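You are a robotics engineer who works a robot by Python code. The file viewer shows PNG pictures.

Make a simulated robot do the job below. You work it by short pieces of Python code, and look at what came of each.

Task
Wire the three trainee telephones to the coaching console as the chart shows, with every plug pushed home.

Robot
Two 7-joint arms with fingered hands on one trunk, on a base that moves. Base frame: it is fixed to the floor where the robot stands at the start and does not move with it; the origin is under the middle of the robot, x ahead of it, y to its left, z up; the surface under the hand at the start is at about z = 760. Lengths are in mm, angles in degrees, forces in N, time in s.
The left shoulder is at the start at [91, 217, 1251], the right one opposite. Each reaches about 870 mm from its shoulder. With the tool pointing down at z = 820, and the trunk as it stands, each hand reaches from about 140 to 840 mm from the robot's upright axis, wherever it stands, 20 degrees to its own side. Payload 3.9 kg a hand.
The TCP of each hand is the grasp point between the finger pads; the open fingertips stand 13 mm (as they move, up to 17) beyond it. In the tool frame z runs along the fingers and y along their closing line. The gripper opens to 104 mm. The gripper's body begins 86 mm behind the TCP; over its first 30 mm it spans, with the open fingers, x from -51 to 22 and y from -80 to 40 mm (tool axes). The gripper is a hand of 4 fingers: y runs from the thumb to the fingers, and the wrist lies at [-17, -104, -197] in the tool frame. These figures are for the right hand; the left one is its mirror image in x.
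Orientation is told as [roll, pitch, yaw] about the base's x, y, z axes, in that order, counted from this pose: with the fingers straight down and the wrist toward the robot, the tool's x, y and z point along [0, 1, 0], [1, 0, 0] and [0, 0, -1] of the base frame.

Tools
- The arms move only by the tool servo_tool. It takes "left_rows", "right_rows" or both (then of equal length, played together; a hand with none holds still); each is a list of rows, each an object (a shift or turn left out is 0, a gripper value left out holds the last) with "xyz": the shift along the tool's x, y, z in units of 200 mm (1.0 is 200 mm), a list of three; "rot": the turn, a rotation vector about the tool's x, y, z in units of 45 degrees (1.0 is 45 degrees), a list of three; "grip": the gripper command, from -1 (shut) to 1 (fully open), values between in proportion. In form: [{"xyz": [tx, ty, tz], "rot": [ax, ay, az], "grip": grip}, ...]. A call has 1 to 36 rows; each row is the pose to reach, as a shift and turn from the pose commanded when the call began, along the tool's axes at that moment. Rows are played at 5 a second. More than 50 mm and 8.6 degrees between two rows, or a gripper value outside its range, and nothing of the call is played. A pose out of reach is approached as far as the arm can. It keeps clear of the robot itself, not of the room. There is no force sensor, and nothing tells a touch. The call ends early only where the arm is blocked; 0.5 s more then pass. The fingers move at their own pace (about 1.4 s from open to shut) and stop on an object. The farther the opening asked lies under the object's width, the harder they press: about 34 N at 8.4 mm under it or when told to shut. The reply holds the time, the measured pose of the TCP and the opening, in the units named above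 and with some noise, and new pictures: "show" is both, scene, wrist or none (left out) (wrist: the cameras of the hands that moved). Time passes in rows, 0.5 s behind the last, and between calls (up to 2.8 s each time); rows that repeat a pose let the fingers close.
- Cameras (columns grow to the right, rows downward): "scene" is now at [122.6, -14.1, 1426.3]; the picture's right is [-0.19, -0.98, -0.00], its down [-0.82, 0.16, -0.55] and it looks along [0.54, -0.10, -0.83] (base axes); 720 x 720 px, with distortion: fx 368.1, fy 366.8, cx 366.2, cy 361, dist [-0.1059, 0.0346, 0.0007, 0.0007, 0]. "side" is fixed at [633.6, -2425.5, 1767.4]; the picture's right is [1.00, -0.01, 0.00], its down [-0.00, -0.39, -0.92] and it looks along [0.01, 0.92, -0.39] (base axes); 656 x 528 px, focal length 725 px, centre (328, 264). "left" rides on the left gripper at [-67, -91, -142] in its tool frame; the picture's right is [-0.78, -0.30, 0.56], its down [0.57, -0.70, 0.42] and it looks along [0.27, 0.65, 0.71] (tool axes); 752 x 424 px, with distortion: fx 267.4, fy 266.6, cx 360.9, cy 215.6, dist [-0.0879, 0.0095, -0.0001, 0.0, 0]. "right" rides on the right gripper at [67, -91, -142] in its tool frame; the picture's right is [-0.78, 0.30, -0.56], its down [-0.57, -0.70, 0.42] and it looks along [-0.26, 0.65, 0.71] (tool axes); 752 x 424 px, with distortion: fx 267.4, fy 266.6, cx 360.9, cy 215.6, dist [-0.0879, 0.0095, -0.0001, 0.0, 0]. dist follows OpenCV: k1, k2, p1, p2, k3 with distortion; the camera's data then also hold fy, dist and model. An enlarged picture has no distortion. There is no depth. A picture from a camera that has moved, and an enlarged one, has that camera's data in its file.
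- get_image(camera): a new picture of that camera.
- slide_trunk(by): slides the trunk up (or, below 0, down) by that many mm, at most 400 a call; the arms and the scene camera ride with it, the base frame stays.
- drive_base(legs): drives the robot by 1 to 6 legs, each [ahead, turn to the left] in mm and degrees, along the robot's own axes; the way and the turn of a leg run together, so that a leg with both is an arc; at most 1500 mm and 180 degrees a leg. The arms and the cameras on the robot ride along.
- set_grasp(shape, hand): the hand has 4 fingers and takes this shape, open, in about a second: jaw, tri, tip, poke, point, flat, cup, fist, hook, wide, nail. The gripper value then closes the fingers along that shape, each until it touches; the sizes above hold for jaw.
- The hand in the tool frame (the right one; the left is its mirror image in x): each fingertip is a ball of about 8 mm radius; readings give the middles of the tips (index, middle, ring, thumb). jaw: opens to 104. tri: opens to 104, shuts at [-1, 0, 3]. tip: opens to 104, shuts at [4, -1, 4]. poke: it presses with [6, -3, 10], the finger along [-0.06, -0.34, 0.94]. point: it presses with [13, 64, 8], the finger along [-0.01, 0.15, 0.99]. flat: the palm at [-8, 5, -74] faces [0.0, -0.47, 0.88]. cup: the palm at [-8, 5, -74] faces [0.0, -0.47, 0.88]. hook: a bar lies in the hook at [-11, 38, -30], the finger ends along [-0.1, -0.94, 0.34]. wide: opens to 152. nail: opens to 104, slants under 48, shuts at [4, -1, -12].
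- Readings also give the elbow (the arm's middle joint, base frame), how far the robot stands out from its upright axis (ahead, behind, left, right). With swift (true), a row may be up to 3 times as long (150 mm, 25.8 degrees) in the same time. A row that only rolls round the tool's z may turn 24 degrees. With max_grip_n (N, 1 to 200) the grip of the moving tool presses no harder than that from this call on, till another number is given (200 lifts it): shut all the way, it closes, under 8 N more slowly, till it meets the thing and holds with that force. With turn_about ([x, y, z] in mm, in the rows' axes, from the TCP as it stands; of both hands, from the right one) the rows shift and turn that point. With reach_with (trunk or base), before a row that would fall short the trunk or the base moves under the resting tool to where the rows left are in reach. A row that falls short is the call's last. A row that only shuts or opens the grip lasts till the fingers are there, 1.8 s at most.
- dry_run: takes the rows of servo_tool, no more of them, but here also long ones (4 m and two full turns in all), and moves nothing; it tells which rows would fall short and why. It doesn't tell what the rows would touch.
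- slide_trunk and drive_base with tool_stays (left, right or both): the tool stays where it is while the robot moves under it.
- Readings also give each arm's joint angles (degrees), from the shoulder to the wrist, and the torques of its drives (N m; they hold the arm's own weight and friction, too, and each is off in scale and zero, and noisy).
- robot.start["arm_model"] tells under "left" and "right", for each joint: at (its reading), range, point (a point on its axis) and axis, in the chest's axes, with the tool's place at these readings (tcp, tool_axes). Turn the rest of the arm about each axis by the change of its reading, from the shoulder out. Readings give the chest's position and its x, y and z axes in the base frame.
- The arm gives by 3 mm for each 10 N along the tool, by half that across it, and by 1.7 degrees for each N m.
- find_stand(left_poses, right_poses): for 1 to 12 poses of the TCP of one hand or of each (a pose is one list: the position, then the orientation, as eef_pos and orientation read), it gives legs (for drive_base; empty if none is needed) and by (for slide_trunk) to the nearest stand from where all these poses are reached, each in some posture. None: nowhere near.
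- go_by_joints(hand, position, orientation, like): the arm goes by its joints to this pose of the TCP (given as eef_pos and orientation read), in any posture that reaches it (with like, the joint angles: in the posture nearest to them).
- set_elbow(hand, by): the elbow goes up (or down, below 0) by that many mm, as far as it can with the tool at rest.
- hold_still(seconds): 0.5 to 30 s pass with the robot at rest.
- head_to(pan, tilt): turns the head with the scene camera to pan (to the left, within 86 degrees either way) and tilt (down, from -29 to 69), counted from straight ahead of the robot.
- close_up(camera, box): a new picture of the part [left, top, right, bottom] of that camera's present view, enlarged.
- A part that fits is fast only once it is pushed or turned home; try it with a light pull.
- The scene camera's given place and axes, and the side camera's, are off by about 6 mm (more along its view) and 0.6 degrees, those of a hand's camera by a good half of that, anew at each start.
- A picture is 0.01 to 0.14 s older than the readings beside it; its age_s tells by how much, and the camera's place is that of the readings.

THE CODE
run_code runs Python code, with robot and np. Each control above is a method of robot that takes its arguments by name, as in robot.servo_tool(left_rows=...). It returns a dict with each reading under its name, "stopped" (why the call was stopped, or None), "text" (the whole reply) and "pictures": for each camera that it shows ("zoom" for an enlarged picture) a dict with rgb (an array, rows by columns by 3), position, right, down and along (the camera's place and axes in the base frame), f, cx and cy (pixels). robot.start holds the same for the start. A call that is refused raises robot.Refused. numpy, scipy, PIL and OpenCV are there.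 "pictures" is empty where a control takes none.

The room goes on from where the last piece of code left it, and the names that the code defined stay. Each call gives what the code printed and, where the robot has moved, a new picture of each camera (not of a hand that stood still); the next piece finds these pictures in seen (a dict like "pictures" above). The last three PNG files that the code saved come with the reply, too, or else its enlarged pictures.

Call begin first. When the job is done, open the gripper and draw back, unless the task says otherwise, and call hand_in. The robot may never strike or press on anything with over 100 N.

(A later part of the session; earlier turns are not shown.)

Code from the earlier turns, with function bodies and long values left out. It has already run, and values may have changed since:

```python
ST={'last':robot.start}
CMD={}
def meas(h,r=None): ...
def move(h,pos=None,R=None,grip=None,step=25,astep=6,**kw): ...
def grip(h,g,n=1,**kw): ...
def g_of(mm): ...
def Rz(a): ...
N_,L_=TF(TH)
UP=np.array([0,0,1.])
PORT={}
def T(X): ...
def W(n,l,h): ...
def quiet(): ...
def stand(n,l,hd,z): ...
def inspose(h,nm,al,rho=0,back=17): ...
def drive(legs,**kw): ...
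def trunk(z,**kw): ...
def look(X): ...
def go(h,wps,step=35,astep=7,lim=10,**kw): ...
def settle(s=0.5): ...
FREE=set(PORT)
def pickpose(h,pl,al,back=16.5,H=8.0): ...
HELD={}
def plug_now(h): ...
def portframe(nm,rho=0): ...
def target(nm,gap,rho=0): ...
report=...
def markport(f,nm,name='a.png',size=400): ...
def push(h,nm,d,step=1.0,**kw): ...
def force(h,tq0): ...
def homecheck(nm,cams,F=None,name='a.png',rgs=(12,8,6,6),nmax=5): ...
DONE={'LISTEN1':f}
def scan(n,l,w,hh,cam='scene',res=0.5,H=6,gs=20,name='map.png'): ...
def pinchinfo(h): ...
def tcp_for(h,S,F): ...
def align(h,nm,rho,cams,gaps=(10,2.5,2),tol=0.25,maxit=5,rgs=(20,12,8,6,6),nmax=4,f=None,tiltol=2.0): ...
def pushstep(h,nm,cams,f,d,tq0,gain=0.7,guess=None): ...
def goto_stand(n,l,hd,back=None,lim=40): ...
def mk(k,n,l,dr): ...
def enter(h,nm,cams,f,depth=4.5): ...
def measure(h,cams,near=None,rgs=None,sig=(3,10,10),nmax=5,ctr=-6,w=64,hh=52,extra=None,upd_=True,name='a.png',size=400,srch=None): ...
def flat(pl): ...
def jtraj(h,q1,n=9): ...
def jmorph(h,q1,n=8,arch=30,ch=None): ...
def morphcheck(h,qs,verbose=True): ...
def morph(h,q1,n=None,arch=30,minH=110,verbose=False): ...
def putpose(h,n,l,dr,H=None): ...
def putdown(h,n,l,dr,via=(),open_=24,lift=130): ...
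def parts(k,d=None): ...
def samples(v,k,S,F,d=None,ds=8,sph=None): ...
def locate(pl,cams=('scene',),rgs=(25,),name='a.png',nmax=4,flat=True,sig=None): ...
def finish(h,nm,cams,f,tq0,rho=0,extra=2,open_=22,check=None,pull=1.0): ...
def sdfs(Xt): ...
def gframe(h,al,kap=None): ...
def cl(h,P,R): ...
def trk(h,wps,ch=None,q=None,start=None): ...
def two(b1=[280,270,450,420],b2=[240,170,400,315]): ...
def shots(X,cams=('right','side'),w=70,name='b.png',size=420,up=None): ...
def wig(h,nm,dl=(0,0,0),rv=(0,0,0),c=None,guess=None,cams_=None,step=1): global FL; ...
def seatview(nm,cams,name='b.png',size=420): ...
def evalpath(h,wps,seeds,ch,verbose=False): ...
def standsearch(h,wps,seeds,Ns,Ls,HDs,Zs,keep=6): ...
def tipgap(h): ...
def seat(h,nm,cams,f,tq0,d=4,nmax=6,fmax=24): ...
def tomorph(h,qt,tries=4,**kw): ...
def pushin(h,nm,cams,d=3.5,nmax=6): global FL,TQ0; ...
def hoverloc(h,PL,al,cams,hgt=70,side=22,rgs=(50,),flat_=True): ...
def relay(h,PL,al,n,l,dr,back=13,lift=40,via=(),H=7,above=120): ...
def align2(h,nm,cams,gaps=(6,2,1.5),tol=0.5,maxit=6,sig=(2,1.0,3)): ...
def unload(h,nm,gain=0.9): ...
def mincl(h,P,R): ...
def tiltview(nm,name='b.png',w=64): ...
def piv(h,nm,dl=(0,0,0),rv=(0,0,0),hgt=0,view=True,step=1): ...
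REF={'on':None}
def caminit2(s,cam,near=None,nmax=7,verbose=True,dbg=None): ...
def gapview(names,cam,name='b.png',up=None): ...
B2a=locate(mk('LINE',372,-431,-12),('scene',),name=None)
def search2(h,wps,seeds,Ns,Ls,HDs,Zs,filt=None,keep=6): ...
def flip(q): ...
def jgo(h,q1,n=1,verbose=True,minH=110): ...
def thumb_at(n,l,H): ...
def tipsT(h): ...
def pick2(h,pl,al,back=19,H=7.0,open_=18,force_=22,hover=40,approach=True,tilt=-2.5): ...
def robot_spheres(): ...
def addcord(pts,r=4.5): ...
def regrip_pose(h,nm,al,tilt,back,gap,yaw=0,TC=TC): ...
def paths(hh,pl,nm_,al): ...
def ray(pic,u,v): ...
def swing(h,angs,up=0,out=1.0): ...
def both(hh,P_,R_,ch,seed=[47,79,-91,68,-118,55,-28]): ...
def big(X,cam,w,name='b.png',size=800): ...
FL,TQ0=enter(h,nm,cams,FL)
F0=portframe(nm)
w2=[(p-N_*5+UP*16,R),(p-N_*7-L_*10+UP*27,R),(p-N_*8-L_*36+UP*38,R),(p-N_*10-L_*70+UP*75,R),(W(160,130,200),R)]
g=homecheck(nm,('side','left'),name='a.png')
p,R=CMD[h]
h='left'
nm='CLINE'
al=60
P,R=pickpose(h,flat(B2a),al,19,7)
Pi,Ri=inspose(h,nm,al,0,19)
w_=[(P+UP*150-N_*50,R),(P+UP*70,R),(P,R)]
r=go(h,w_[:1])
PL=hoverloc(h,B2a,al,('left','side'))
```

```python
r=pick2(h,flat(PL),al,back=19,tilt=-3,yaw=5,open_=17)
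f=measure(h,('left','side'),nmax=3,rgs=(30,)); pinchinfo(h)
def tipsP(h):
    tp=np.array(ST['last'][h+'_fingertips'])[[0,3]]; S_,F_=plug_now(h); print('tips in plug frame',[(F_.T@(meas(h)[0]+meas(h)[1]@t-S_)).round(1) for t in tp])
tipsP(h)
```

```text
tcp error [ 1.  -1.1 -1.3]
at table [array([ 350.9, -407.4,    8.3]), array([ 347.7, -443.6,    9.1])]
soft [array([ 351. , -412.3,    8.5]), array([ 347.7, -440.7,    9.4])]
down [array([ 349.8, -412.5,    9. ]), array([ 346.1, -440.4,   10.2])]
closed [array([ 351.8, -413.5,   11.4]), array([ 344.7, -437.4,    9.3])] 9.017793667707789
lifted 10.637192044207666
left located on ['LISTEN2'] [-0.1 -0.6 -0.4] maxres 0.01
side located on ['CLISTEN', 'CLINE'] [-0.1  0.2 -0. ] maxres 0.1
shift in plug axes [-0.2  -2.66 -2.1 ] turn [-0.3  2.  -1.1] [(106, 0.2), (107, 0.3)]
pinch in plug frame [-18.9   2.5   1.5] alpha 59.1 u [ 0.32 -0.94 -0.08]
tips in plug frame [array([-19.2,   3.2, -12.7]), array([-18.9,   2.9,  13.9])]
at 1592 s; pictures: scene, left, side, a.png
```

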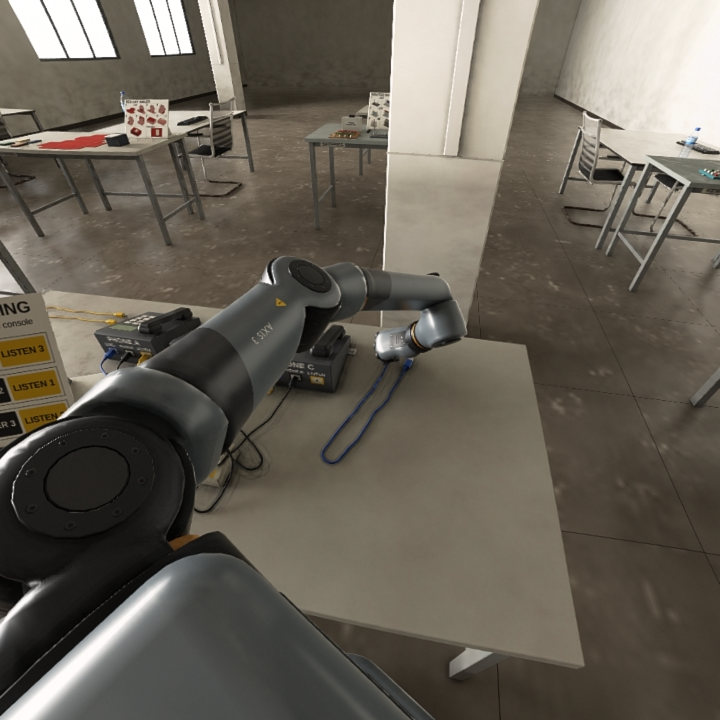

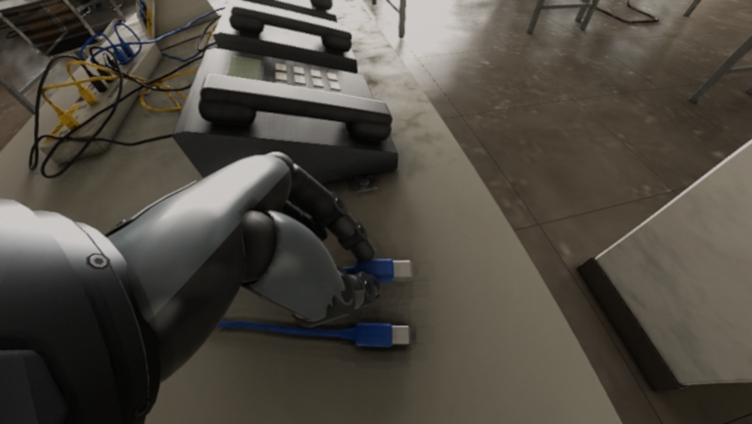

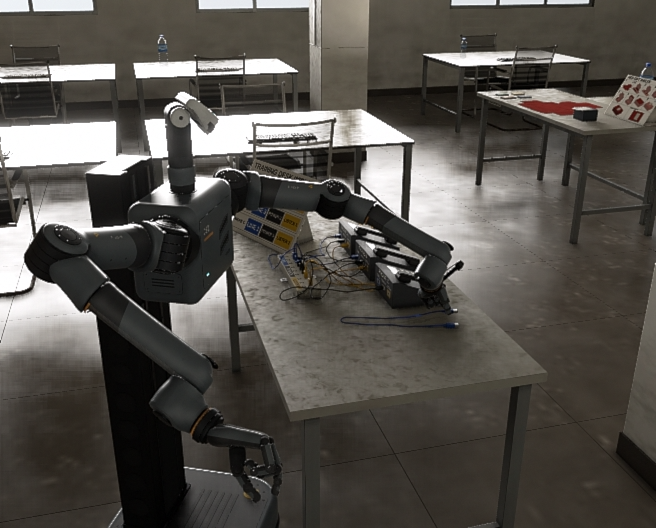

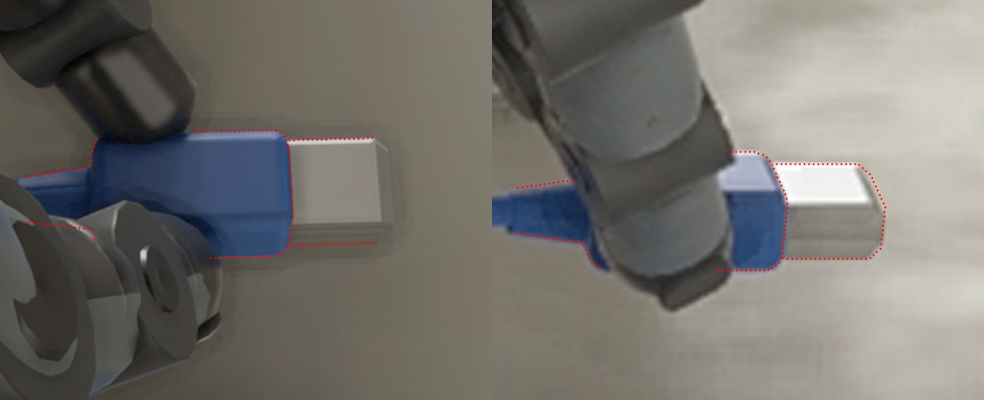

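```python
p,R=CMD[h]; Pi,Ri=tcp_for(h,*target(nm,2,0)); FREE.add(nm)
w_=[(W(300,-420,110),R),(W(170,-385,150),R),(W(150,-270,130),Ri),(Pi-N_*22+UP*50-L_*15,Ri),(Pi-N_*10,Ri)]; trk(h,w_)
r=go(h,w_[:4],step=20); settle(); print(tipgap(h)); big(W(120,-250,60),'side',330,'b.png',700)
r=go(h,w_[4:],step=8,lim=5); settle(); look(PORT[nm])
REF['on']='CPOWER'; cams=('left','side')
f=measure(h,cams,near=PORT[nm],nmax=3,rgs=(35,),ctr=0); report(f,nm); pinchinfo(h); markport(f,nm)
```

```text
[ 300. -420.  110.] q [  83.   57. -100.   67. -112.   85.  -13.] m 30 clr 180 body 234 other 306
[ 170. -385.  150.] q [  89.   76. -102.  105. -112.   94.    3.] m 21 clr 229 body 248 other 305
[ 150. -270.  130.] q [  85.   91. -106.  111. -114.   91.    8.] m 22 clr 197 body 264 other 306
[ 158. -186.   92.] q [  80.   98. -110.  108. -120.   80.    3.] m 27 clr 151 body 274 other 306
[ 170. -171.   42.] q [  75.   92. -112.  100. -121.   73.    6.] m 35 clr 100 body 283 other 307
10.637192044207666
left located on ['CLINE'] [-0.2  1.9 -0.2] maxres 0.03
side located on ['CLINE', 'CLISTEN'] [-0.1  0.2 -0.1] maxres 0.11
shift in plug axes [-0.72  0.29  0.33] turn [2.  0.2 0.7] [(93, 0.4), (97, 0.3)]
CLINE tip depth -12.72  lateral 0.44 0.28  tilt 0.7 -0.2 roll 2.0  shoulder gap 25.82
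pinch in plug frame [-18.2   2.4   1. ] alpha 59.8 u [ 0.34 -0.94 -0.04]
at 1601 s; pictures: scene, left, side, b.png, a.png
```

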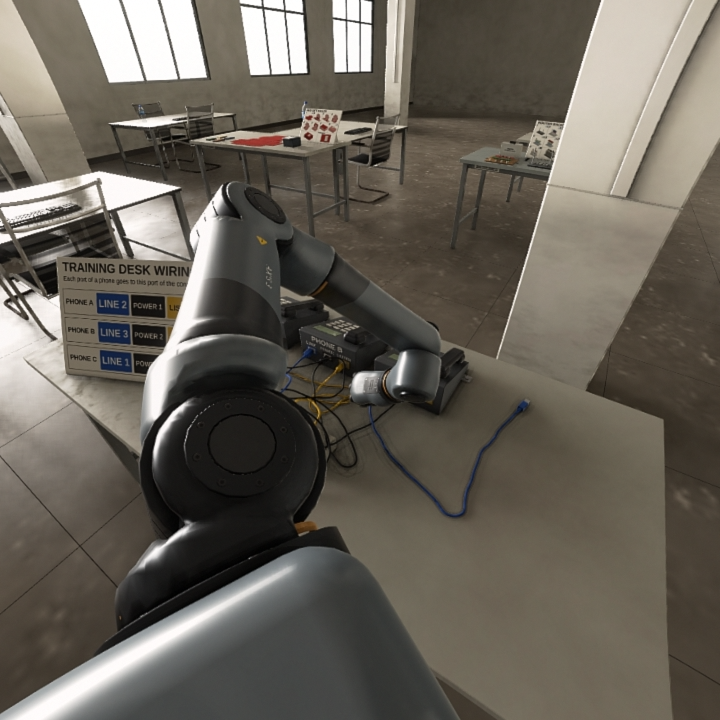

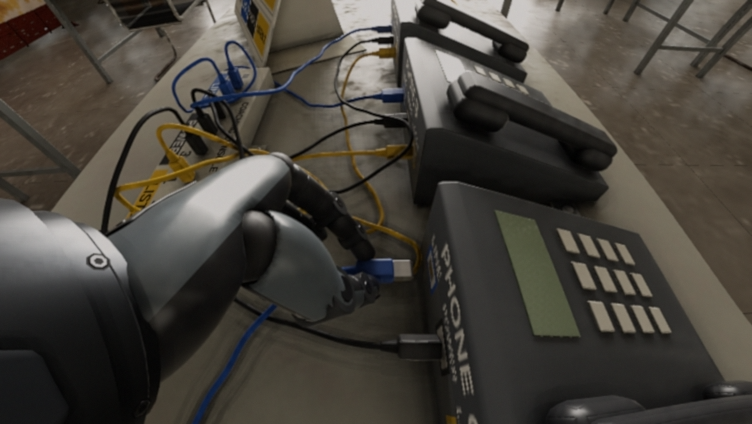

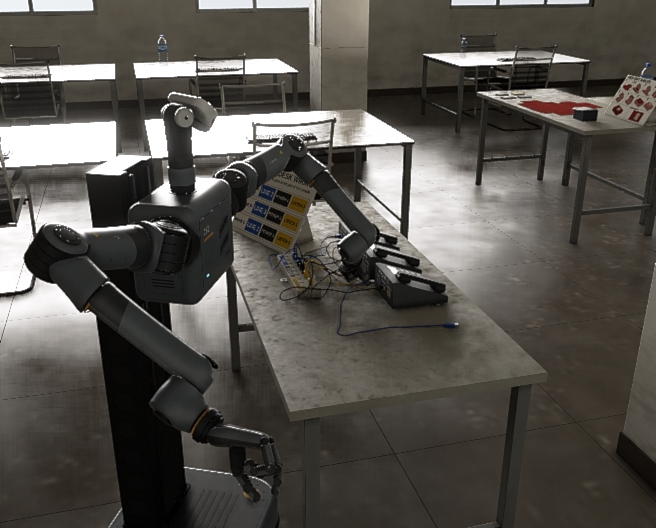

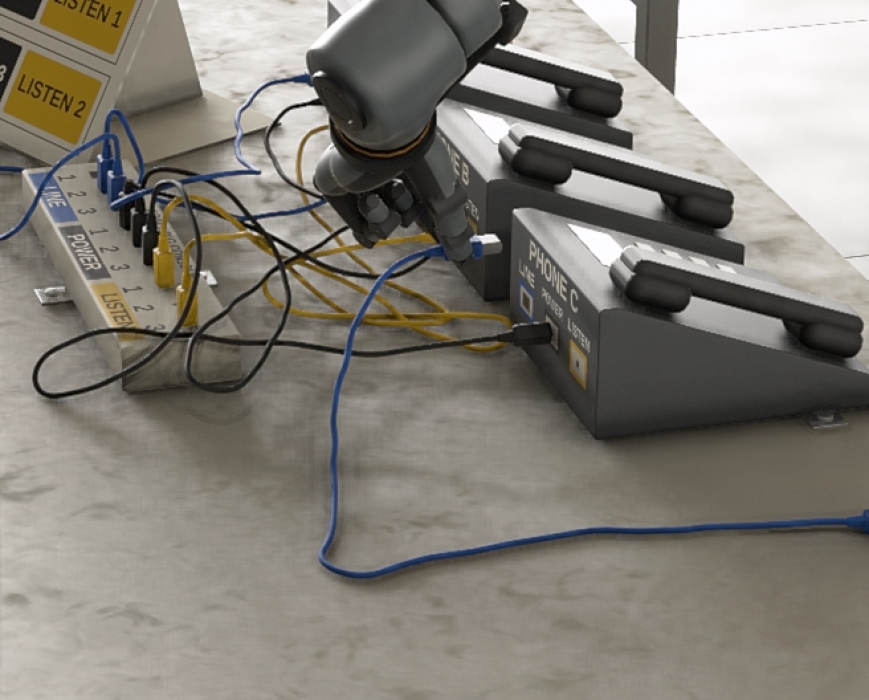

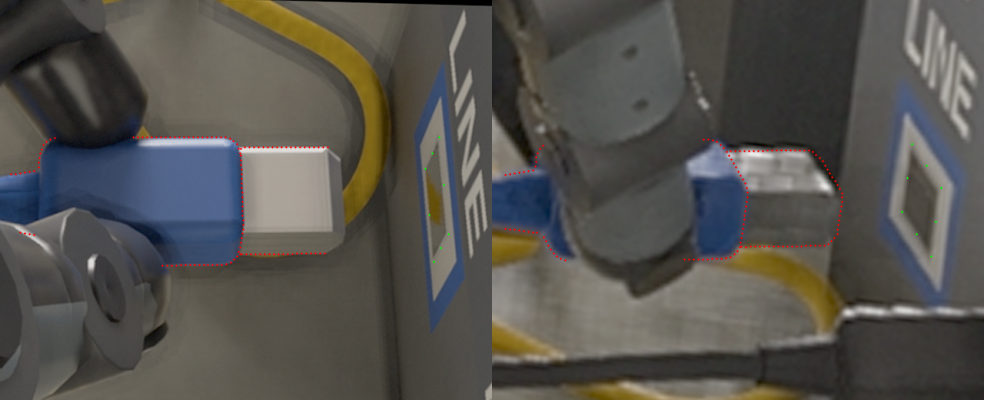

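```python
FL=align(h,nm,0,cams,gaps=(4,1.5),tol=0.5,maxit=4,tiltol=2.5)
if np.hypot(*FL['e'][1:])<0.9:
    FL,TQ0=enter(h,nm,cams,FL); print(FL['in'],tipsT(h))
    if FL['in']:
        FREE.discard(nm)
        for i in range(6):
            FL=pushstep(h,nm,cams,FL,2.5,TQ0,gain=0.6); print(tipsT(h),round(tipgap(h),1))
            if FL['gap']<0.7 or FL['force'][0]>13.5 or tipgap(h)<5.5: break
tiltview(nm)
```

```text
[2, 2] [-0.35  0.44 -0.48] turn [ 0.4  0.4 -0.8] [(76, 0.3), (82, 0.4)] | CLINE tip depth -4.35  lateral 0.26 -0.57  tilt -0.8 -0.4 roll 0.4  shoulder gap 17.45
[1, 1] [ 1.11 -0.24 -0.17] turn [-0.9 -0.6  1.7] [(78, 0.3), (84, 0.1)] | CLINE tip depth -0.40  lateral 0.14 -0.05  tilt 0.9 0.2 roll -0.5  shoulder gap 13.50
enter F [ 1.5  0.  -0.2] | CLINE tip depth 2.49  lateral -0.03 0.31  tilt 1.0 0.5 roll 0.8  shoulder gap 10.61 | lag 2.0 tcp off [-1.1  0.1 -1.2] tips [[-8.7, 11.3, 4.7], [-0.2, -13.9, 3.2]] 11.0 [(81, 0.4), (72, 0.3)]
True [array([ 191.5, -156.6,   40. ]), array([ 191.8, -183.2,   40.5])]
push 2.5 lat [0.3 0.1] F [3.2 0.2 1.1] | CLINE tip depth 3.28  lateral -0.01 0.26  tilt -0.7 2.1 roll 1.9  shoulder gap 9.81 | lag 3.7 tcp off [-1.6  2.1 -1.4] tips [[-8.7, 11.3, 4.7], [0.8, -12.0, 1.8]] 9.8 [(74, 0.3), (67, 0.3)]
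[array([ 193.5, -156.5,   42.3]), array([ 191.8, -181.7,   43.2])] 9.3
push 2.5 lat [-0.2  0.5] F [ 3.8 -0.4  0.7] | CLINE tip depth 6.32  lateral -0.05 0.11  tilt -0.8 0.4 roll 1.4  shoulder gap 6.78 | lag 3.2 tcp off [-2.1  1.7 -0.6] tips [[-8.7, 11.3, 4.7], [0.0, -12.0, 1.6]] 9.7 [(75, 0.3), (65, 0.3)]
[array([ 195.5, -157.8,   41.7]), array([ 194.3, -182.8,   43.2])] 9.1
push 2.5 lat [-0.2  0.1] F [ 5.5 -0.8  0.7] | CLINE tip depth 6.89  lateral -0.11 0.20  tilt -1.0 0.4 roll 1.5  shoulder gap 6.21 | lag 5.1 tcp off [-3.6  1.  -1.2] tips [[-8.7, 11.3, 4.7], [0.0, -12.0, 1.6]] 9.7 [(64, 0.3), (57, 0.3)]
[array([ 196.5, -157.3,   40.8]), array([ 195.4, -182.3,   42.3])] 9.1
push 2.5 lat [-0.2  0.1] F [ 8.4 -0.7  0.4] | CLINE tip depth 8.07  lateral -0.22 0.01  tilt -0.1 1.0 roll 1.8  shoulder gap 5.03 | lag 6.4 tcp off [-4.1  0.7 -2.1] tips [[-8.7, 11.3, 4.7], [0.0, -12.0, 1.6]] 9.8 [(63, 0.3), (56, 0.2)]
[array([ 198.5, -156.4,   40.3]), array([ 197.3, -181.4,   41.8])] 9.1
push 2.5 lat [-0.   0.2] F [10.2 -0.5  0.7] | CLINE tip depth 9.02  lateral -0.77 -1.31  tilt -1.4 0.7 roll 0.6  shoulder gap 4.07 | lag 8.0 tcp off [-6.8  0.2 -2.1] tips [[-8.7, 11.3, 4.7], [0.0, -12.0, 1.6]] 9.7 [(62, 0.3), (45, 0.3)]
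[array([ 198.2, -156.7,   39.8]), array([ 197.2, -181.7,   41.2])] 9.1
push 2.5 lat [-0.3  0.1] F [ 9.5 -0.2  0.1] | CLINE tip depth 13.02  lateral -0.31 -1.53  tilt 0.6 0.2 roll 0.7  shoulder gap 0.08 | lag 6.5 tcp off [-4.4  0.9 -2.1] tips [[-8.7, 11.3, 4.7], [-1.3, -12.4, 1.5]] 9.9 [(37, 0.2), (32, 0.2)]
[array([ 203.2, -156.9,   40.2]), array([ 203.1, -181.8,   42.4])] 9.0
at 1618 s; pictures: scene, left, side, a.png, b.png
```

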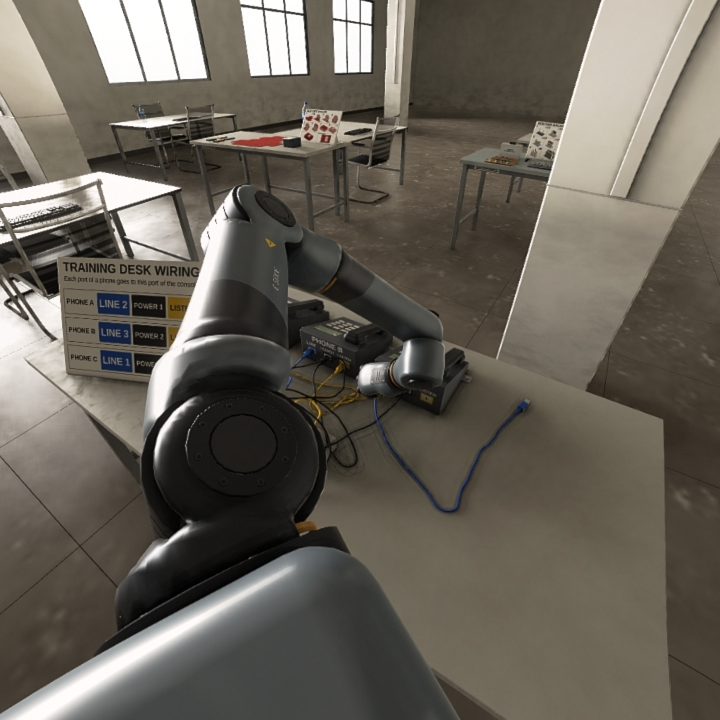

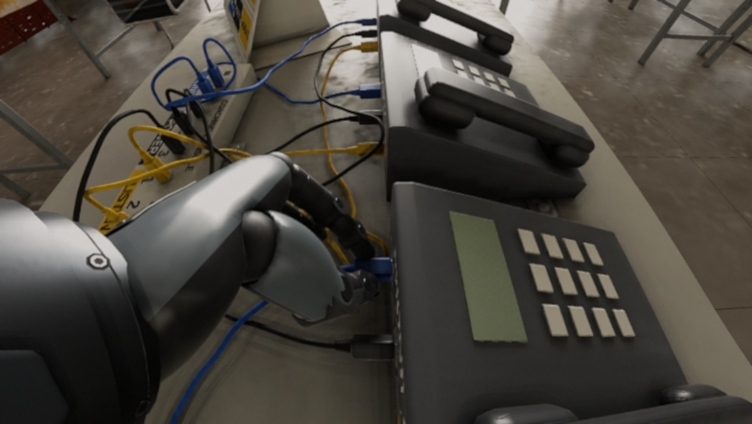

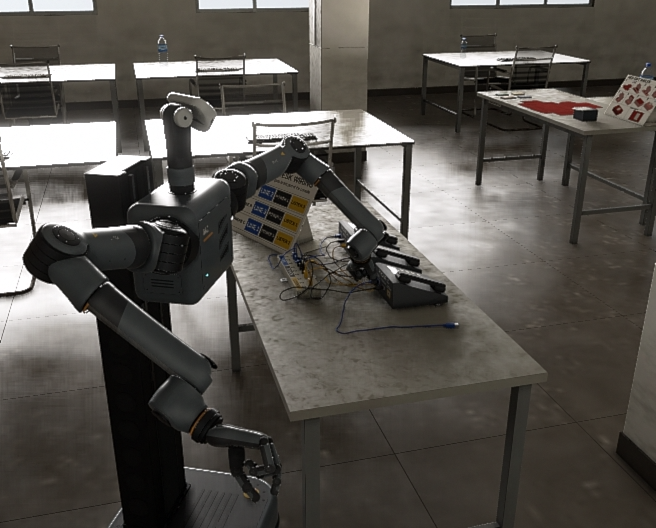

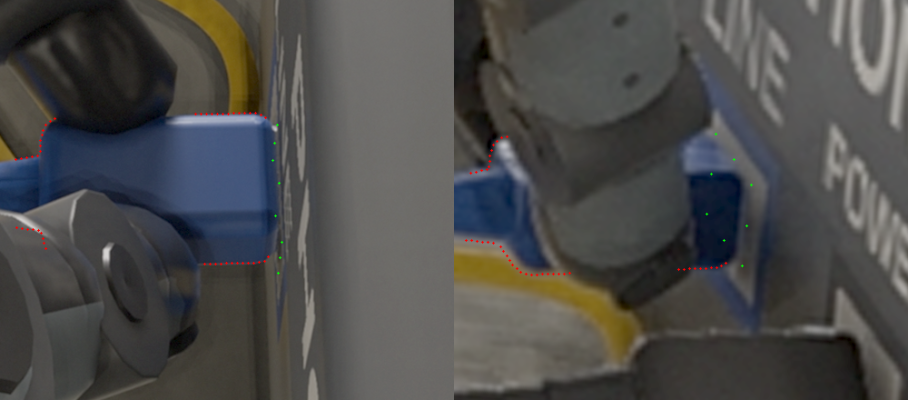

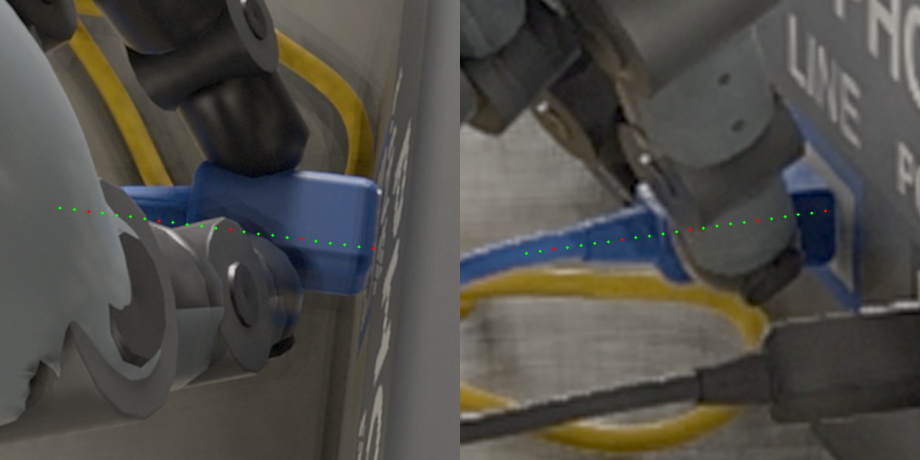

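```python
def letgo(h,nm,extra=3,open_=24):
    F0=portframe(nm); push(h,nm,extra); settle(); print('pressed',(F0.T@force(h,TQ0)).round(1))
    push(h,nm,-5,step=1.5); settle(); unload(h,nm); push(h,nm,-3,step=1.5); settle(); print((F0.T@force(h,TQ0)).round(1))
    grip(h,g_of(open_),3); HELD[h]=None; FREE.discard(nm)
letgo(h,nm); p,R=CMD[h]
w2=[(p-N_*6+UP*18,R),(p-N_*10+UP*45,R),(p+N_*5+UP*130,R)]
for P_,R_ in w2: print(cl(h,P_,R_))
r=go(h,w2[:2],step=8,lim=4); r=go(h,w2[2:],step=20,lim=8); settle()
DONE[nm]=None; REF['on']=None
g=homecheck(nm,('side','left'),name=None); DONE[nm]=dict(S=g['S'],F=g['F'])
print(T(np.array(robot.get_image(camera='left')['pictures']['left']['position'])))
gapview(['CLINE','CPOWER','BLISTEN','BPOWER'],'left')
```

```text
pressed [11.9 -0.9  0.1]
unloaded [ 5.4  1.1 -1.2]
[ 2.7  0.8 -0.1]
{'table': 60, 'B': 59, 'C': 19, 'plugs': 27}
{'C': 25, 'plugs': 52}
{}
CLINE tip depth 13.38  lateral 0.41 0.12  tilt 0.1 0.2 roll 4.1  shoulder gap -0.28
[(87, 0.4), (53, 0.2)]
[ 212.45 -239.19  340.1 ]
at 1628 s; pictures: scene, left, side, b.png
```

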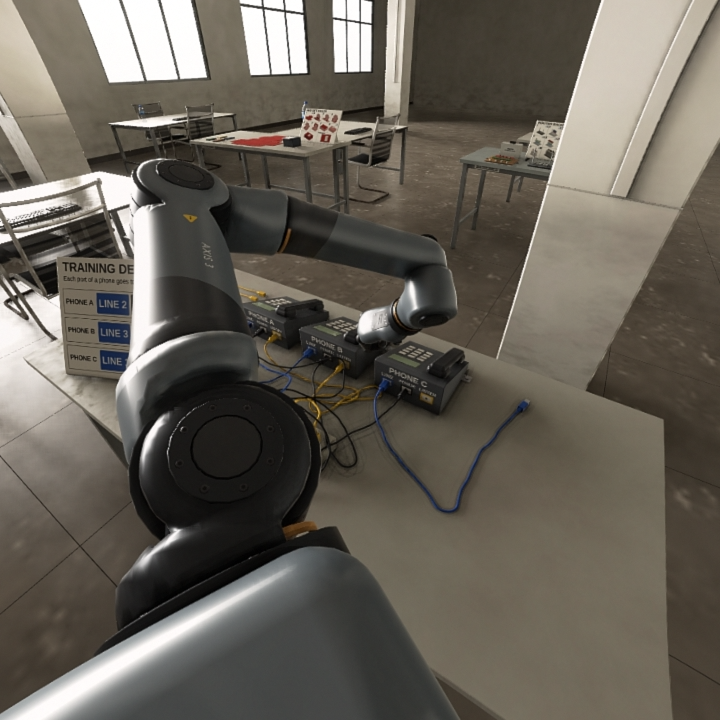

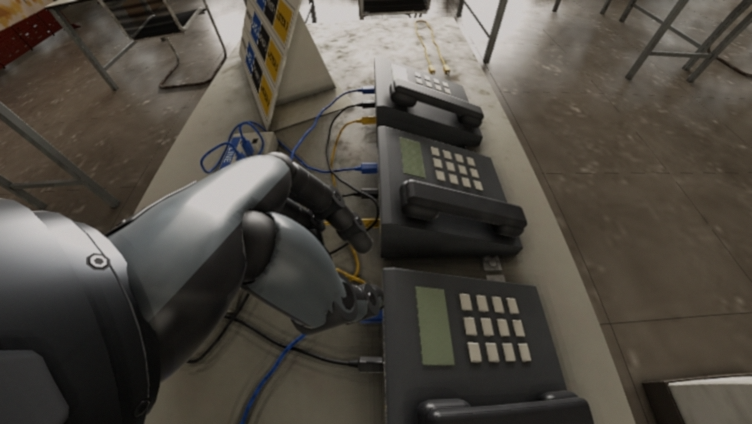

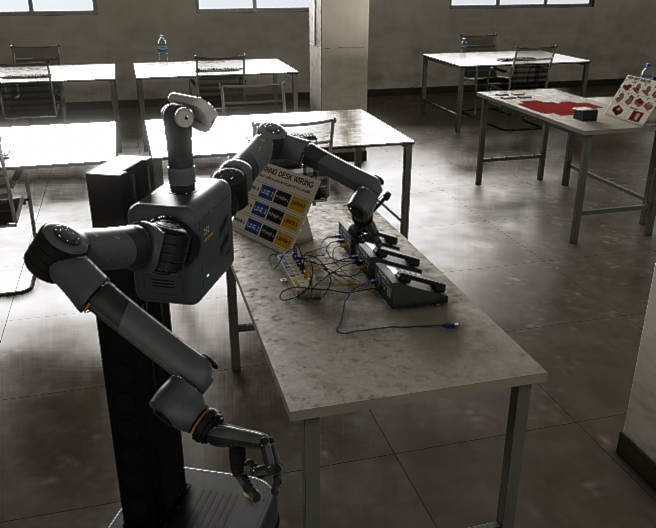

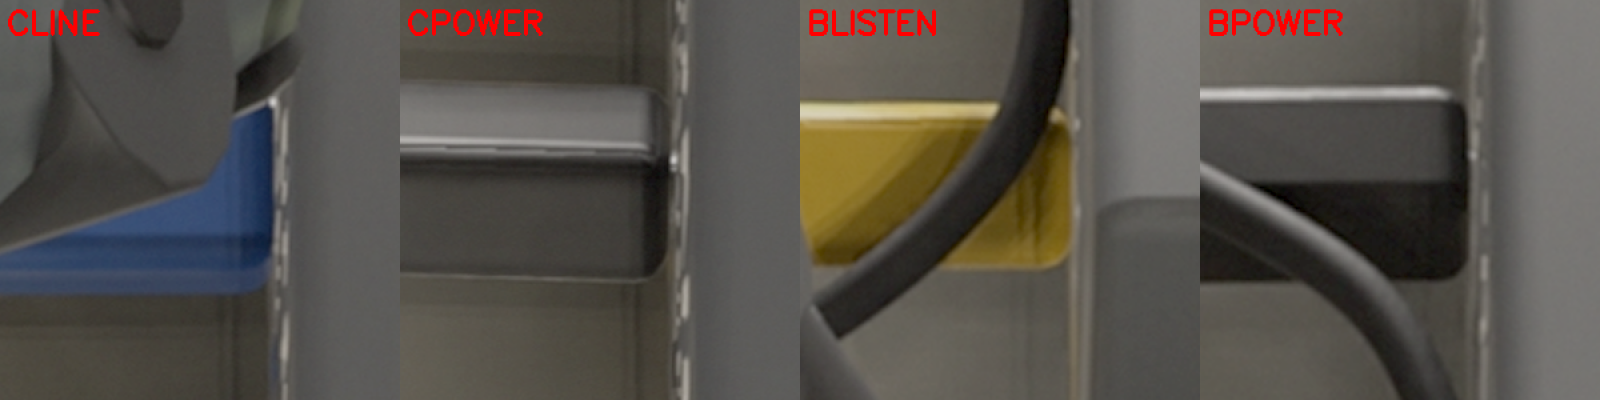

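```python
Pi1,Ri1=inspose('right','LINE1',52,0,19); out=[]
for (n_,l_,dr_) in ((40,-450,-55),(100,-470,-50),(-20,-450,-60),(60,-400,-50)):
  Pp,Rp=pickpose('right',mk('LINE',n_,l_,dr_),53,19,7)
  for n in (-430,-490):
    for l in (30,110,190):
      for hd in (-20,-8):
        for z in (1300,1360):
          ch=stand(n,l,hd,z)
          o1=evalpath('right',[(Pp+UP*150,Rp),(Pp,Rp)],[[70,45,-110,80,65,-80,-140]],ch)
          if o1[0]<10: continue
          o2=evalpath('right',[(Pi1+UP*100-N_*30,Ri1),(Pi1,Ri1)],[[53,30,-105,95,121,38,-105]],ch)
          out.append((min(o1[0],o2[0]),(n_,l_,dr_),(n,l,hd,z),o1,o2))
out.sort(key=lambda o:-o[0])
for o in out[:12]: print(round(o[0]),o[1],o[2],o[3][2].round(),round(o[3][0]),'|',o[4][2].round(),round(o[4][0]))
quiet()
```

```text
21 (-20, -450, -60) (-430, 190, -8, 1360) [  43.   42. -102.   46.   64.  -63. -150.] 22 | [  42.   39. -102.  100.  122.   43. -115.] 21
19 (40, -450, -55) (-430, 110, -8, 1360) [  48.   33. -106.   44.   65.  -67. -149.] 23 | [  45.   25. -104.   93.  131.   47. -120.] 19
19 (-20, -450, -60) (-430, 110, -8, 1360) [  46.   44. -104.   62.   61.  -70. -138.] 31 | [  45.   25. -104.   93.  131.   47. -120.] 19
19 (60, -400, -50) (-430, 110, -8, 1360) [  50.   32. -108.   49.   62.  -69. -146.] 26 | [  45.   25. -104.   93.  131.   47. -120.] 19
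16 (-20, -450, -60) (-430, 110, -20, 1360) [  52.   24. -110.   43.   65.  -70. -147.] 25 | [  51.   13. -109.   85.  132.   42. -117.] 16
16 (-20, -450, -60) (-490, 190, -8, 1300) [  52.   43. -104.   46.   70.  -69. -156.] 16 | [  59.   39. -108.  103.  134.   44. -111.] 16
15 (-20, -450, -60) (-430, 190, -20, 1300) [  57.   37. -108.   53.   66.  -70. -152.] 20 | [  63.   29. -113.  105.  135.   45. -114.] 15
15 (-20, -450, -60) (-490, 110, -8, 1360) [  47.   27. -105.   33.   70.  -68. -152.] 18 | [  50.   22. -103.   84.  133.   42. -114.] 15
13 (40, -450, -55) (-430, 30, -8, 1360) [  51.   32. -108.   55.   65.  -73. -138.] 28 | [  45.   12. -101.   83.  137.   48. -125.] 13
13 (-20, -450, -60) (-430, 30, -8, 1360) [  50.   40. -108.   70.   63.  -75. -128.] 26 | [  45.   12. -101.   83.  137.   48. -125.] 13
13 (60, -400, -50) (-430, 30, -8, 1360) [  53.   27. -111.   55.   65.  -74. -137.] 27 | [  45.   12. -101.   83.  137.   48. -125.] 13
11 (60, -400, -50) (-430, 190, -8, 1360) [  46.   28. -106.   28.   66.  -61. -161.] 11 | [  42.   39. -102.  100.  122.   43. -115.] 21
at 1628 s; pictures: n.png
```

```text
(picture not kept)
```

```python
look(W(250,-450,0)); p,R=CMD[h]
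r=go(h,[(p+UP*40-L_*100-N_*20,R),(W(270,-450,170),R)]); settle()
PL=locate(mk('LINE',358,-470,-17),('scene','side'),rgs=(50,),name=None)
PL=hoverloc(h,PL,60,('left','side'))
P,R=pickpose(h,flat(PL),60,15,7); Pd,Rd=pickpose(h,mk('LINE',10,-450,-55),60,15,9)
via=[(W(270,-520,50),Rz(-10)@R),(W(130,-520,50),Rz(-25)@R)]
trk(h,[(P,R)]+via+[(Pd+UP*40,Rd),(Pd,Rd),(Pd+UP*150,Rd)])
```

```text
plug at [ 357.9 -466.3    6. ] dir -15.0 pitch 0.3 roll -0.8 [(108, 0.2), (156, 0.3)]
plug at [ 358.  -464.5    5.8] dir -15.4 pitch 0.0 roll -0.4 [(142, 0.3), (156, 0.4)]
[ 338. -459.    8.] q [  74.   39. -100.   40. -111.   70.  -22.] m 25 clr 132 body 220 other 307
[ 270. -520.   50.] q [  82.   47. -103.   67. -114.   75.  -14.] m 34 clr 142 body 225 other 306
[ 130. -520.   50.] q [  86.   56. -108.  103. -124.   78.    1.] m 37 clr 175 body 234 other 306
[  -1. -433.   50.] q [  87.   70. -120.  137. -145.   81.   11.] m 7 clr 176 body 72 other 305
[  -1. -433.   10.] q [  81.   64. -120.  132. -149.   80.   15.] m 9 clr 138 body 72 other 306
[  -1. -433.  160.] q [ 107.   88. -119.  143. -128.   82.   -4.] m -65 clr 167 body 71 other 304
at 1634 s; pictures: scene, left, side, a.png
```

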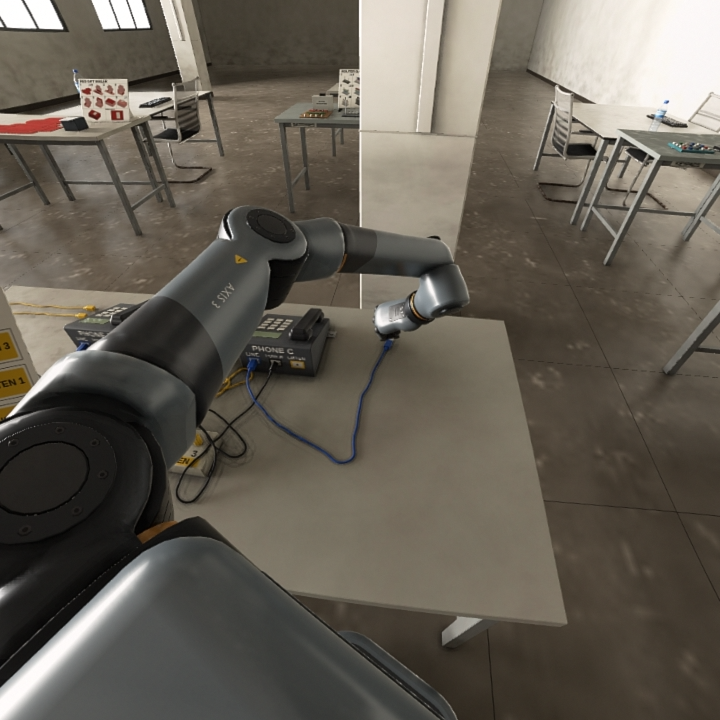

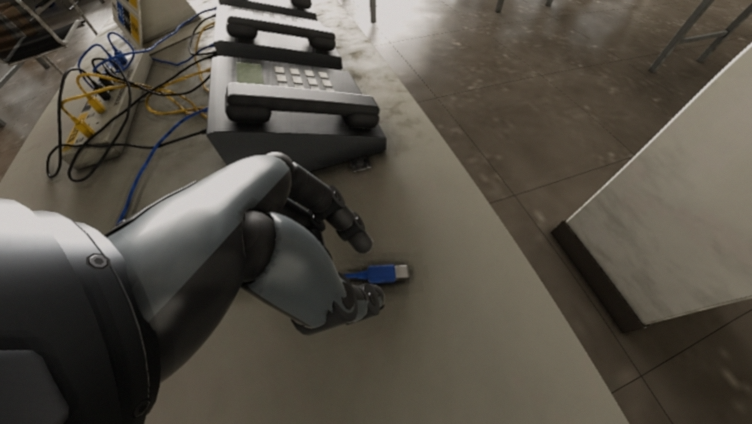

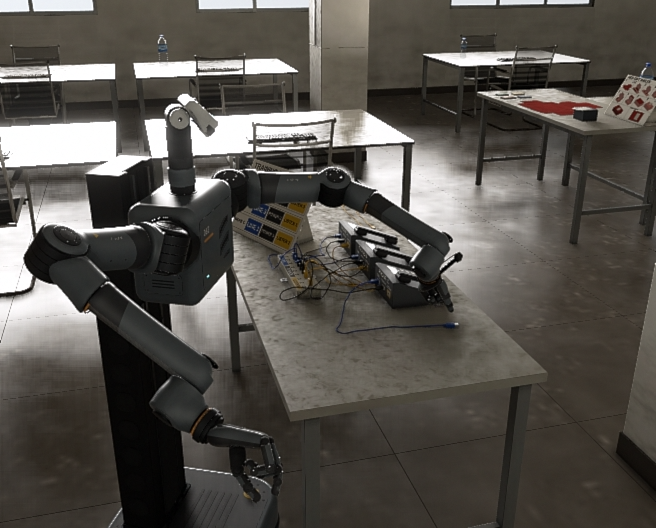

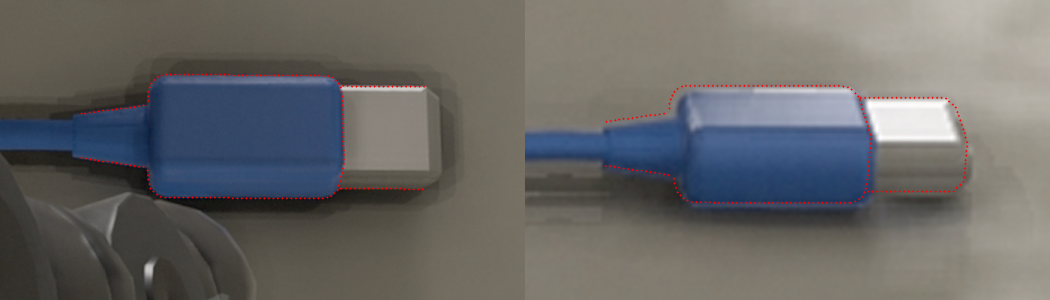

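```python
PL['S']=PL['S']-L_*0.8
r=pick2(h,flat(PL),60,back=16,tilt=-3,yaw=0,open_=19,force_=18); print(tipgap(h))
p,R=CMD[h]
r=go(h,[(W(290,-500,60),Rz(-10)@R),(W(200,-520,70),Rz(-25)@R),(W(130,-505,60),Rz(-38)@R)],step=15); settle(); print(tipgap(h))
big(W(60,-370,30),'side',400,'b.png',700)
```

```text
tcp error [-0.7 -0.   1.9]
at table [array([ 347.3, -441.4,    8. ]), array([ 340.3, -478. ,    8.9])]
soft [array([ 346.4, -447.5,    8.9]), array([ 338.9, -475.6,    8.1])]
down [array([ 347.7, -448.6,    9. ]), array([ 339.8, -474.4,    9.6])]
closed [array([ 346.9, -452.4,    8.2]), array([ 339.6, -475.9,    9. ])] 8.536910971024852
lifted 10.39355982053198
10.39355982053198
10.701685340067957
at 1651 s; pictures: scene, left, side, b.png
```

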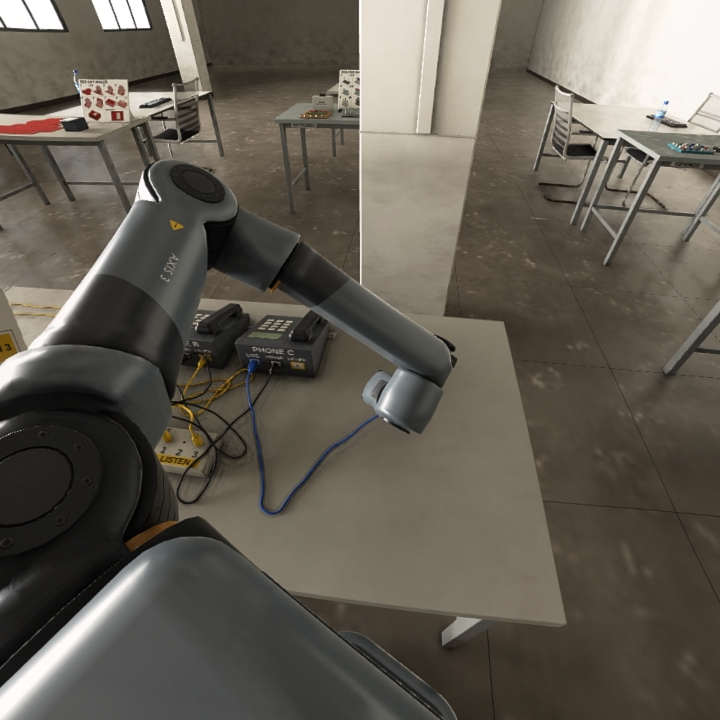

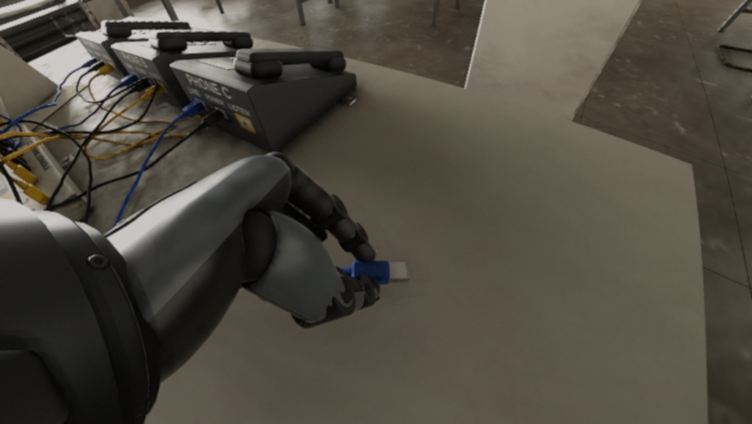

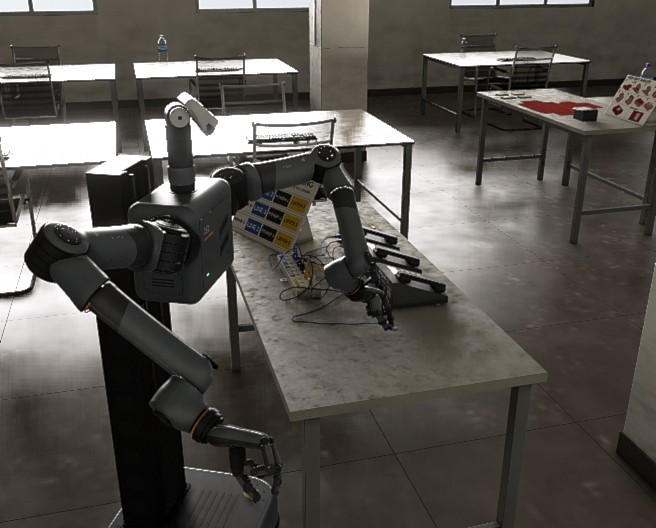

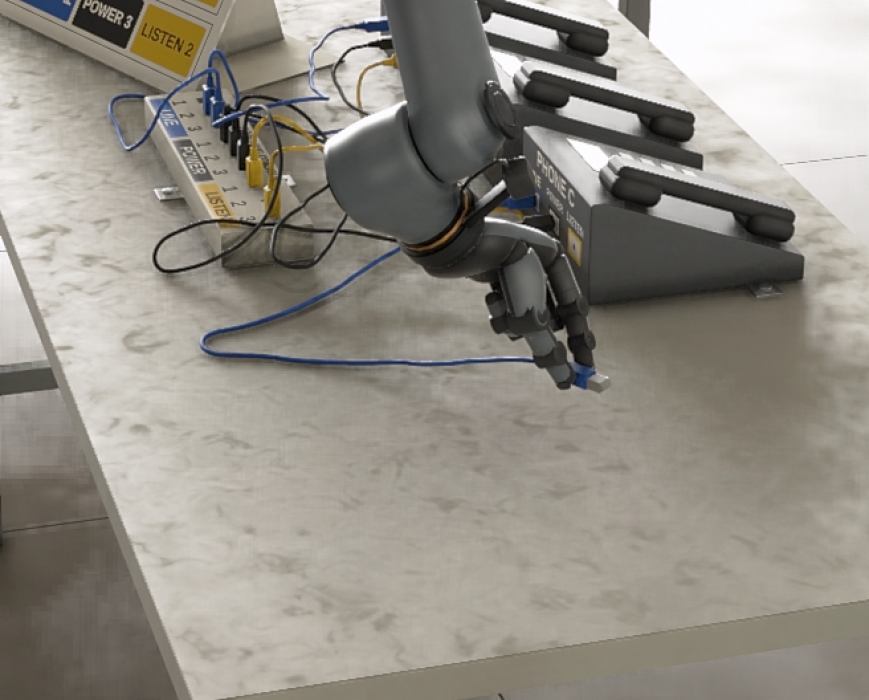

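```python
drive([[-110,0]]); print(T(meas(h)[0]),tipgap(h))
Pd,Rd=pickpose(h,mk('LINE',28,-468,-57),60,16,9.5)
r=go(h,[(Pd+UP*25,Rd),(Pd+UP*10,Rd)],step=10,lim=5); move(h,Pd,Rd,step=3); settle(); grip(h,g_of(28),3); HELD[h]=None
move(h,Pd+UP*30,Rd,step=8); r=go(h,[(Pd+UP*100+N_*30,Rd),(Pd+UP*200+N_*120+L_*80,Rz(15)@Rd)]); settle()
look(W(0,-350,0)); scan(0,-330,480,360,res=0.5,H=4,gs=50)
```

```text
stand [-547. -418.] -27.1 z 1170.9
[  34.83 -453.18   58.5 ] 10.701685340067957
at 1663 s; pictures: scene, right, left, side, map.png
```

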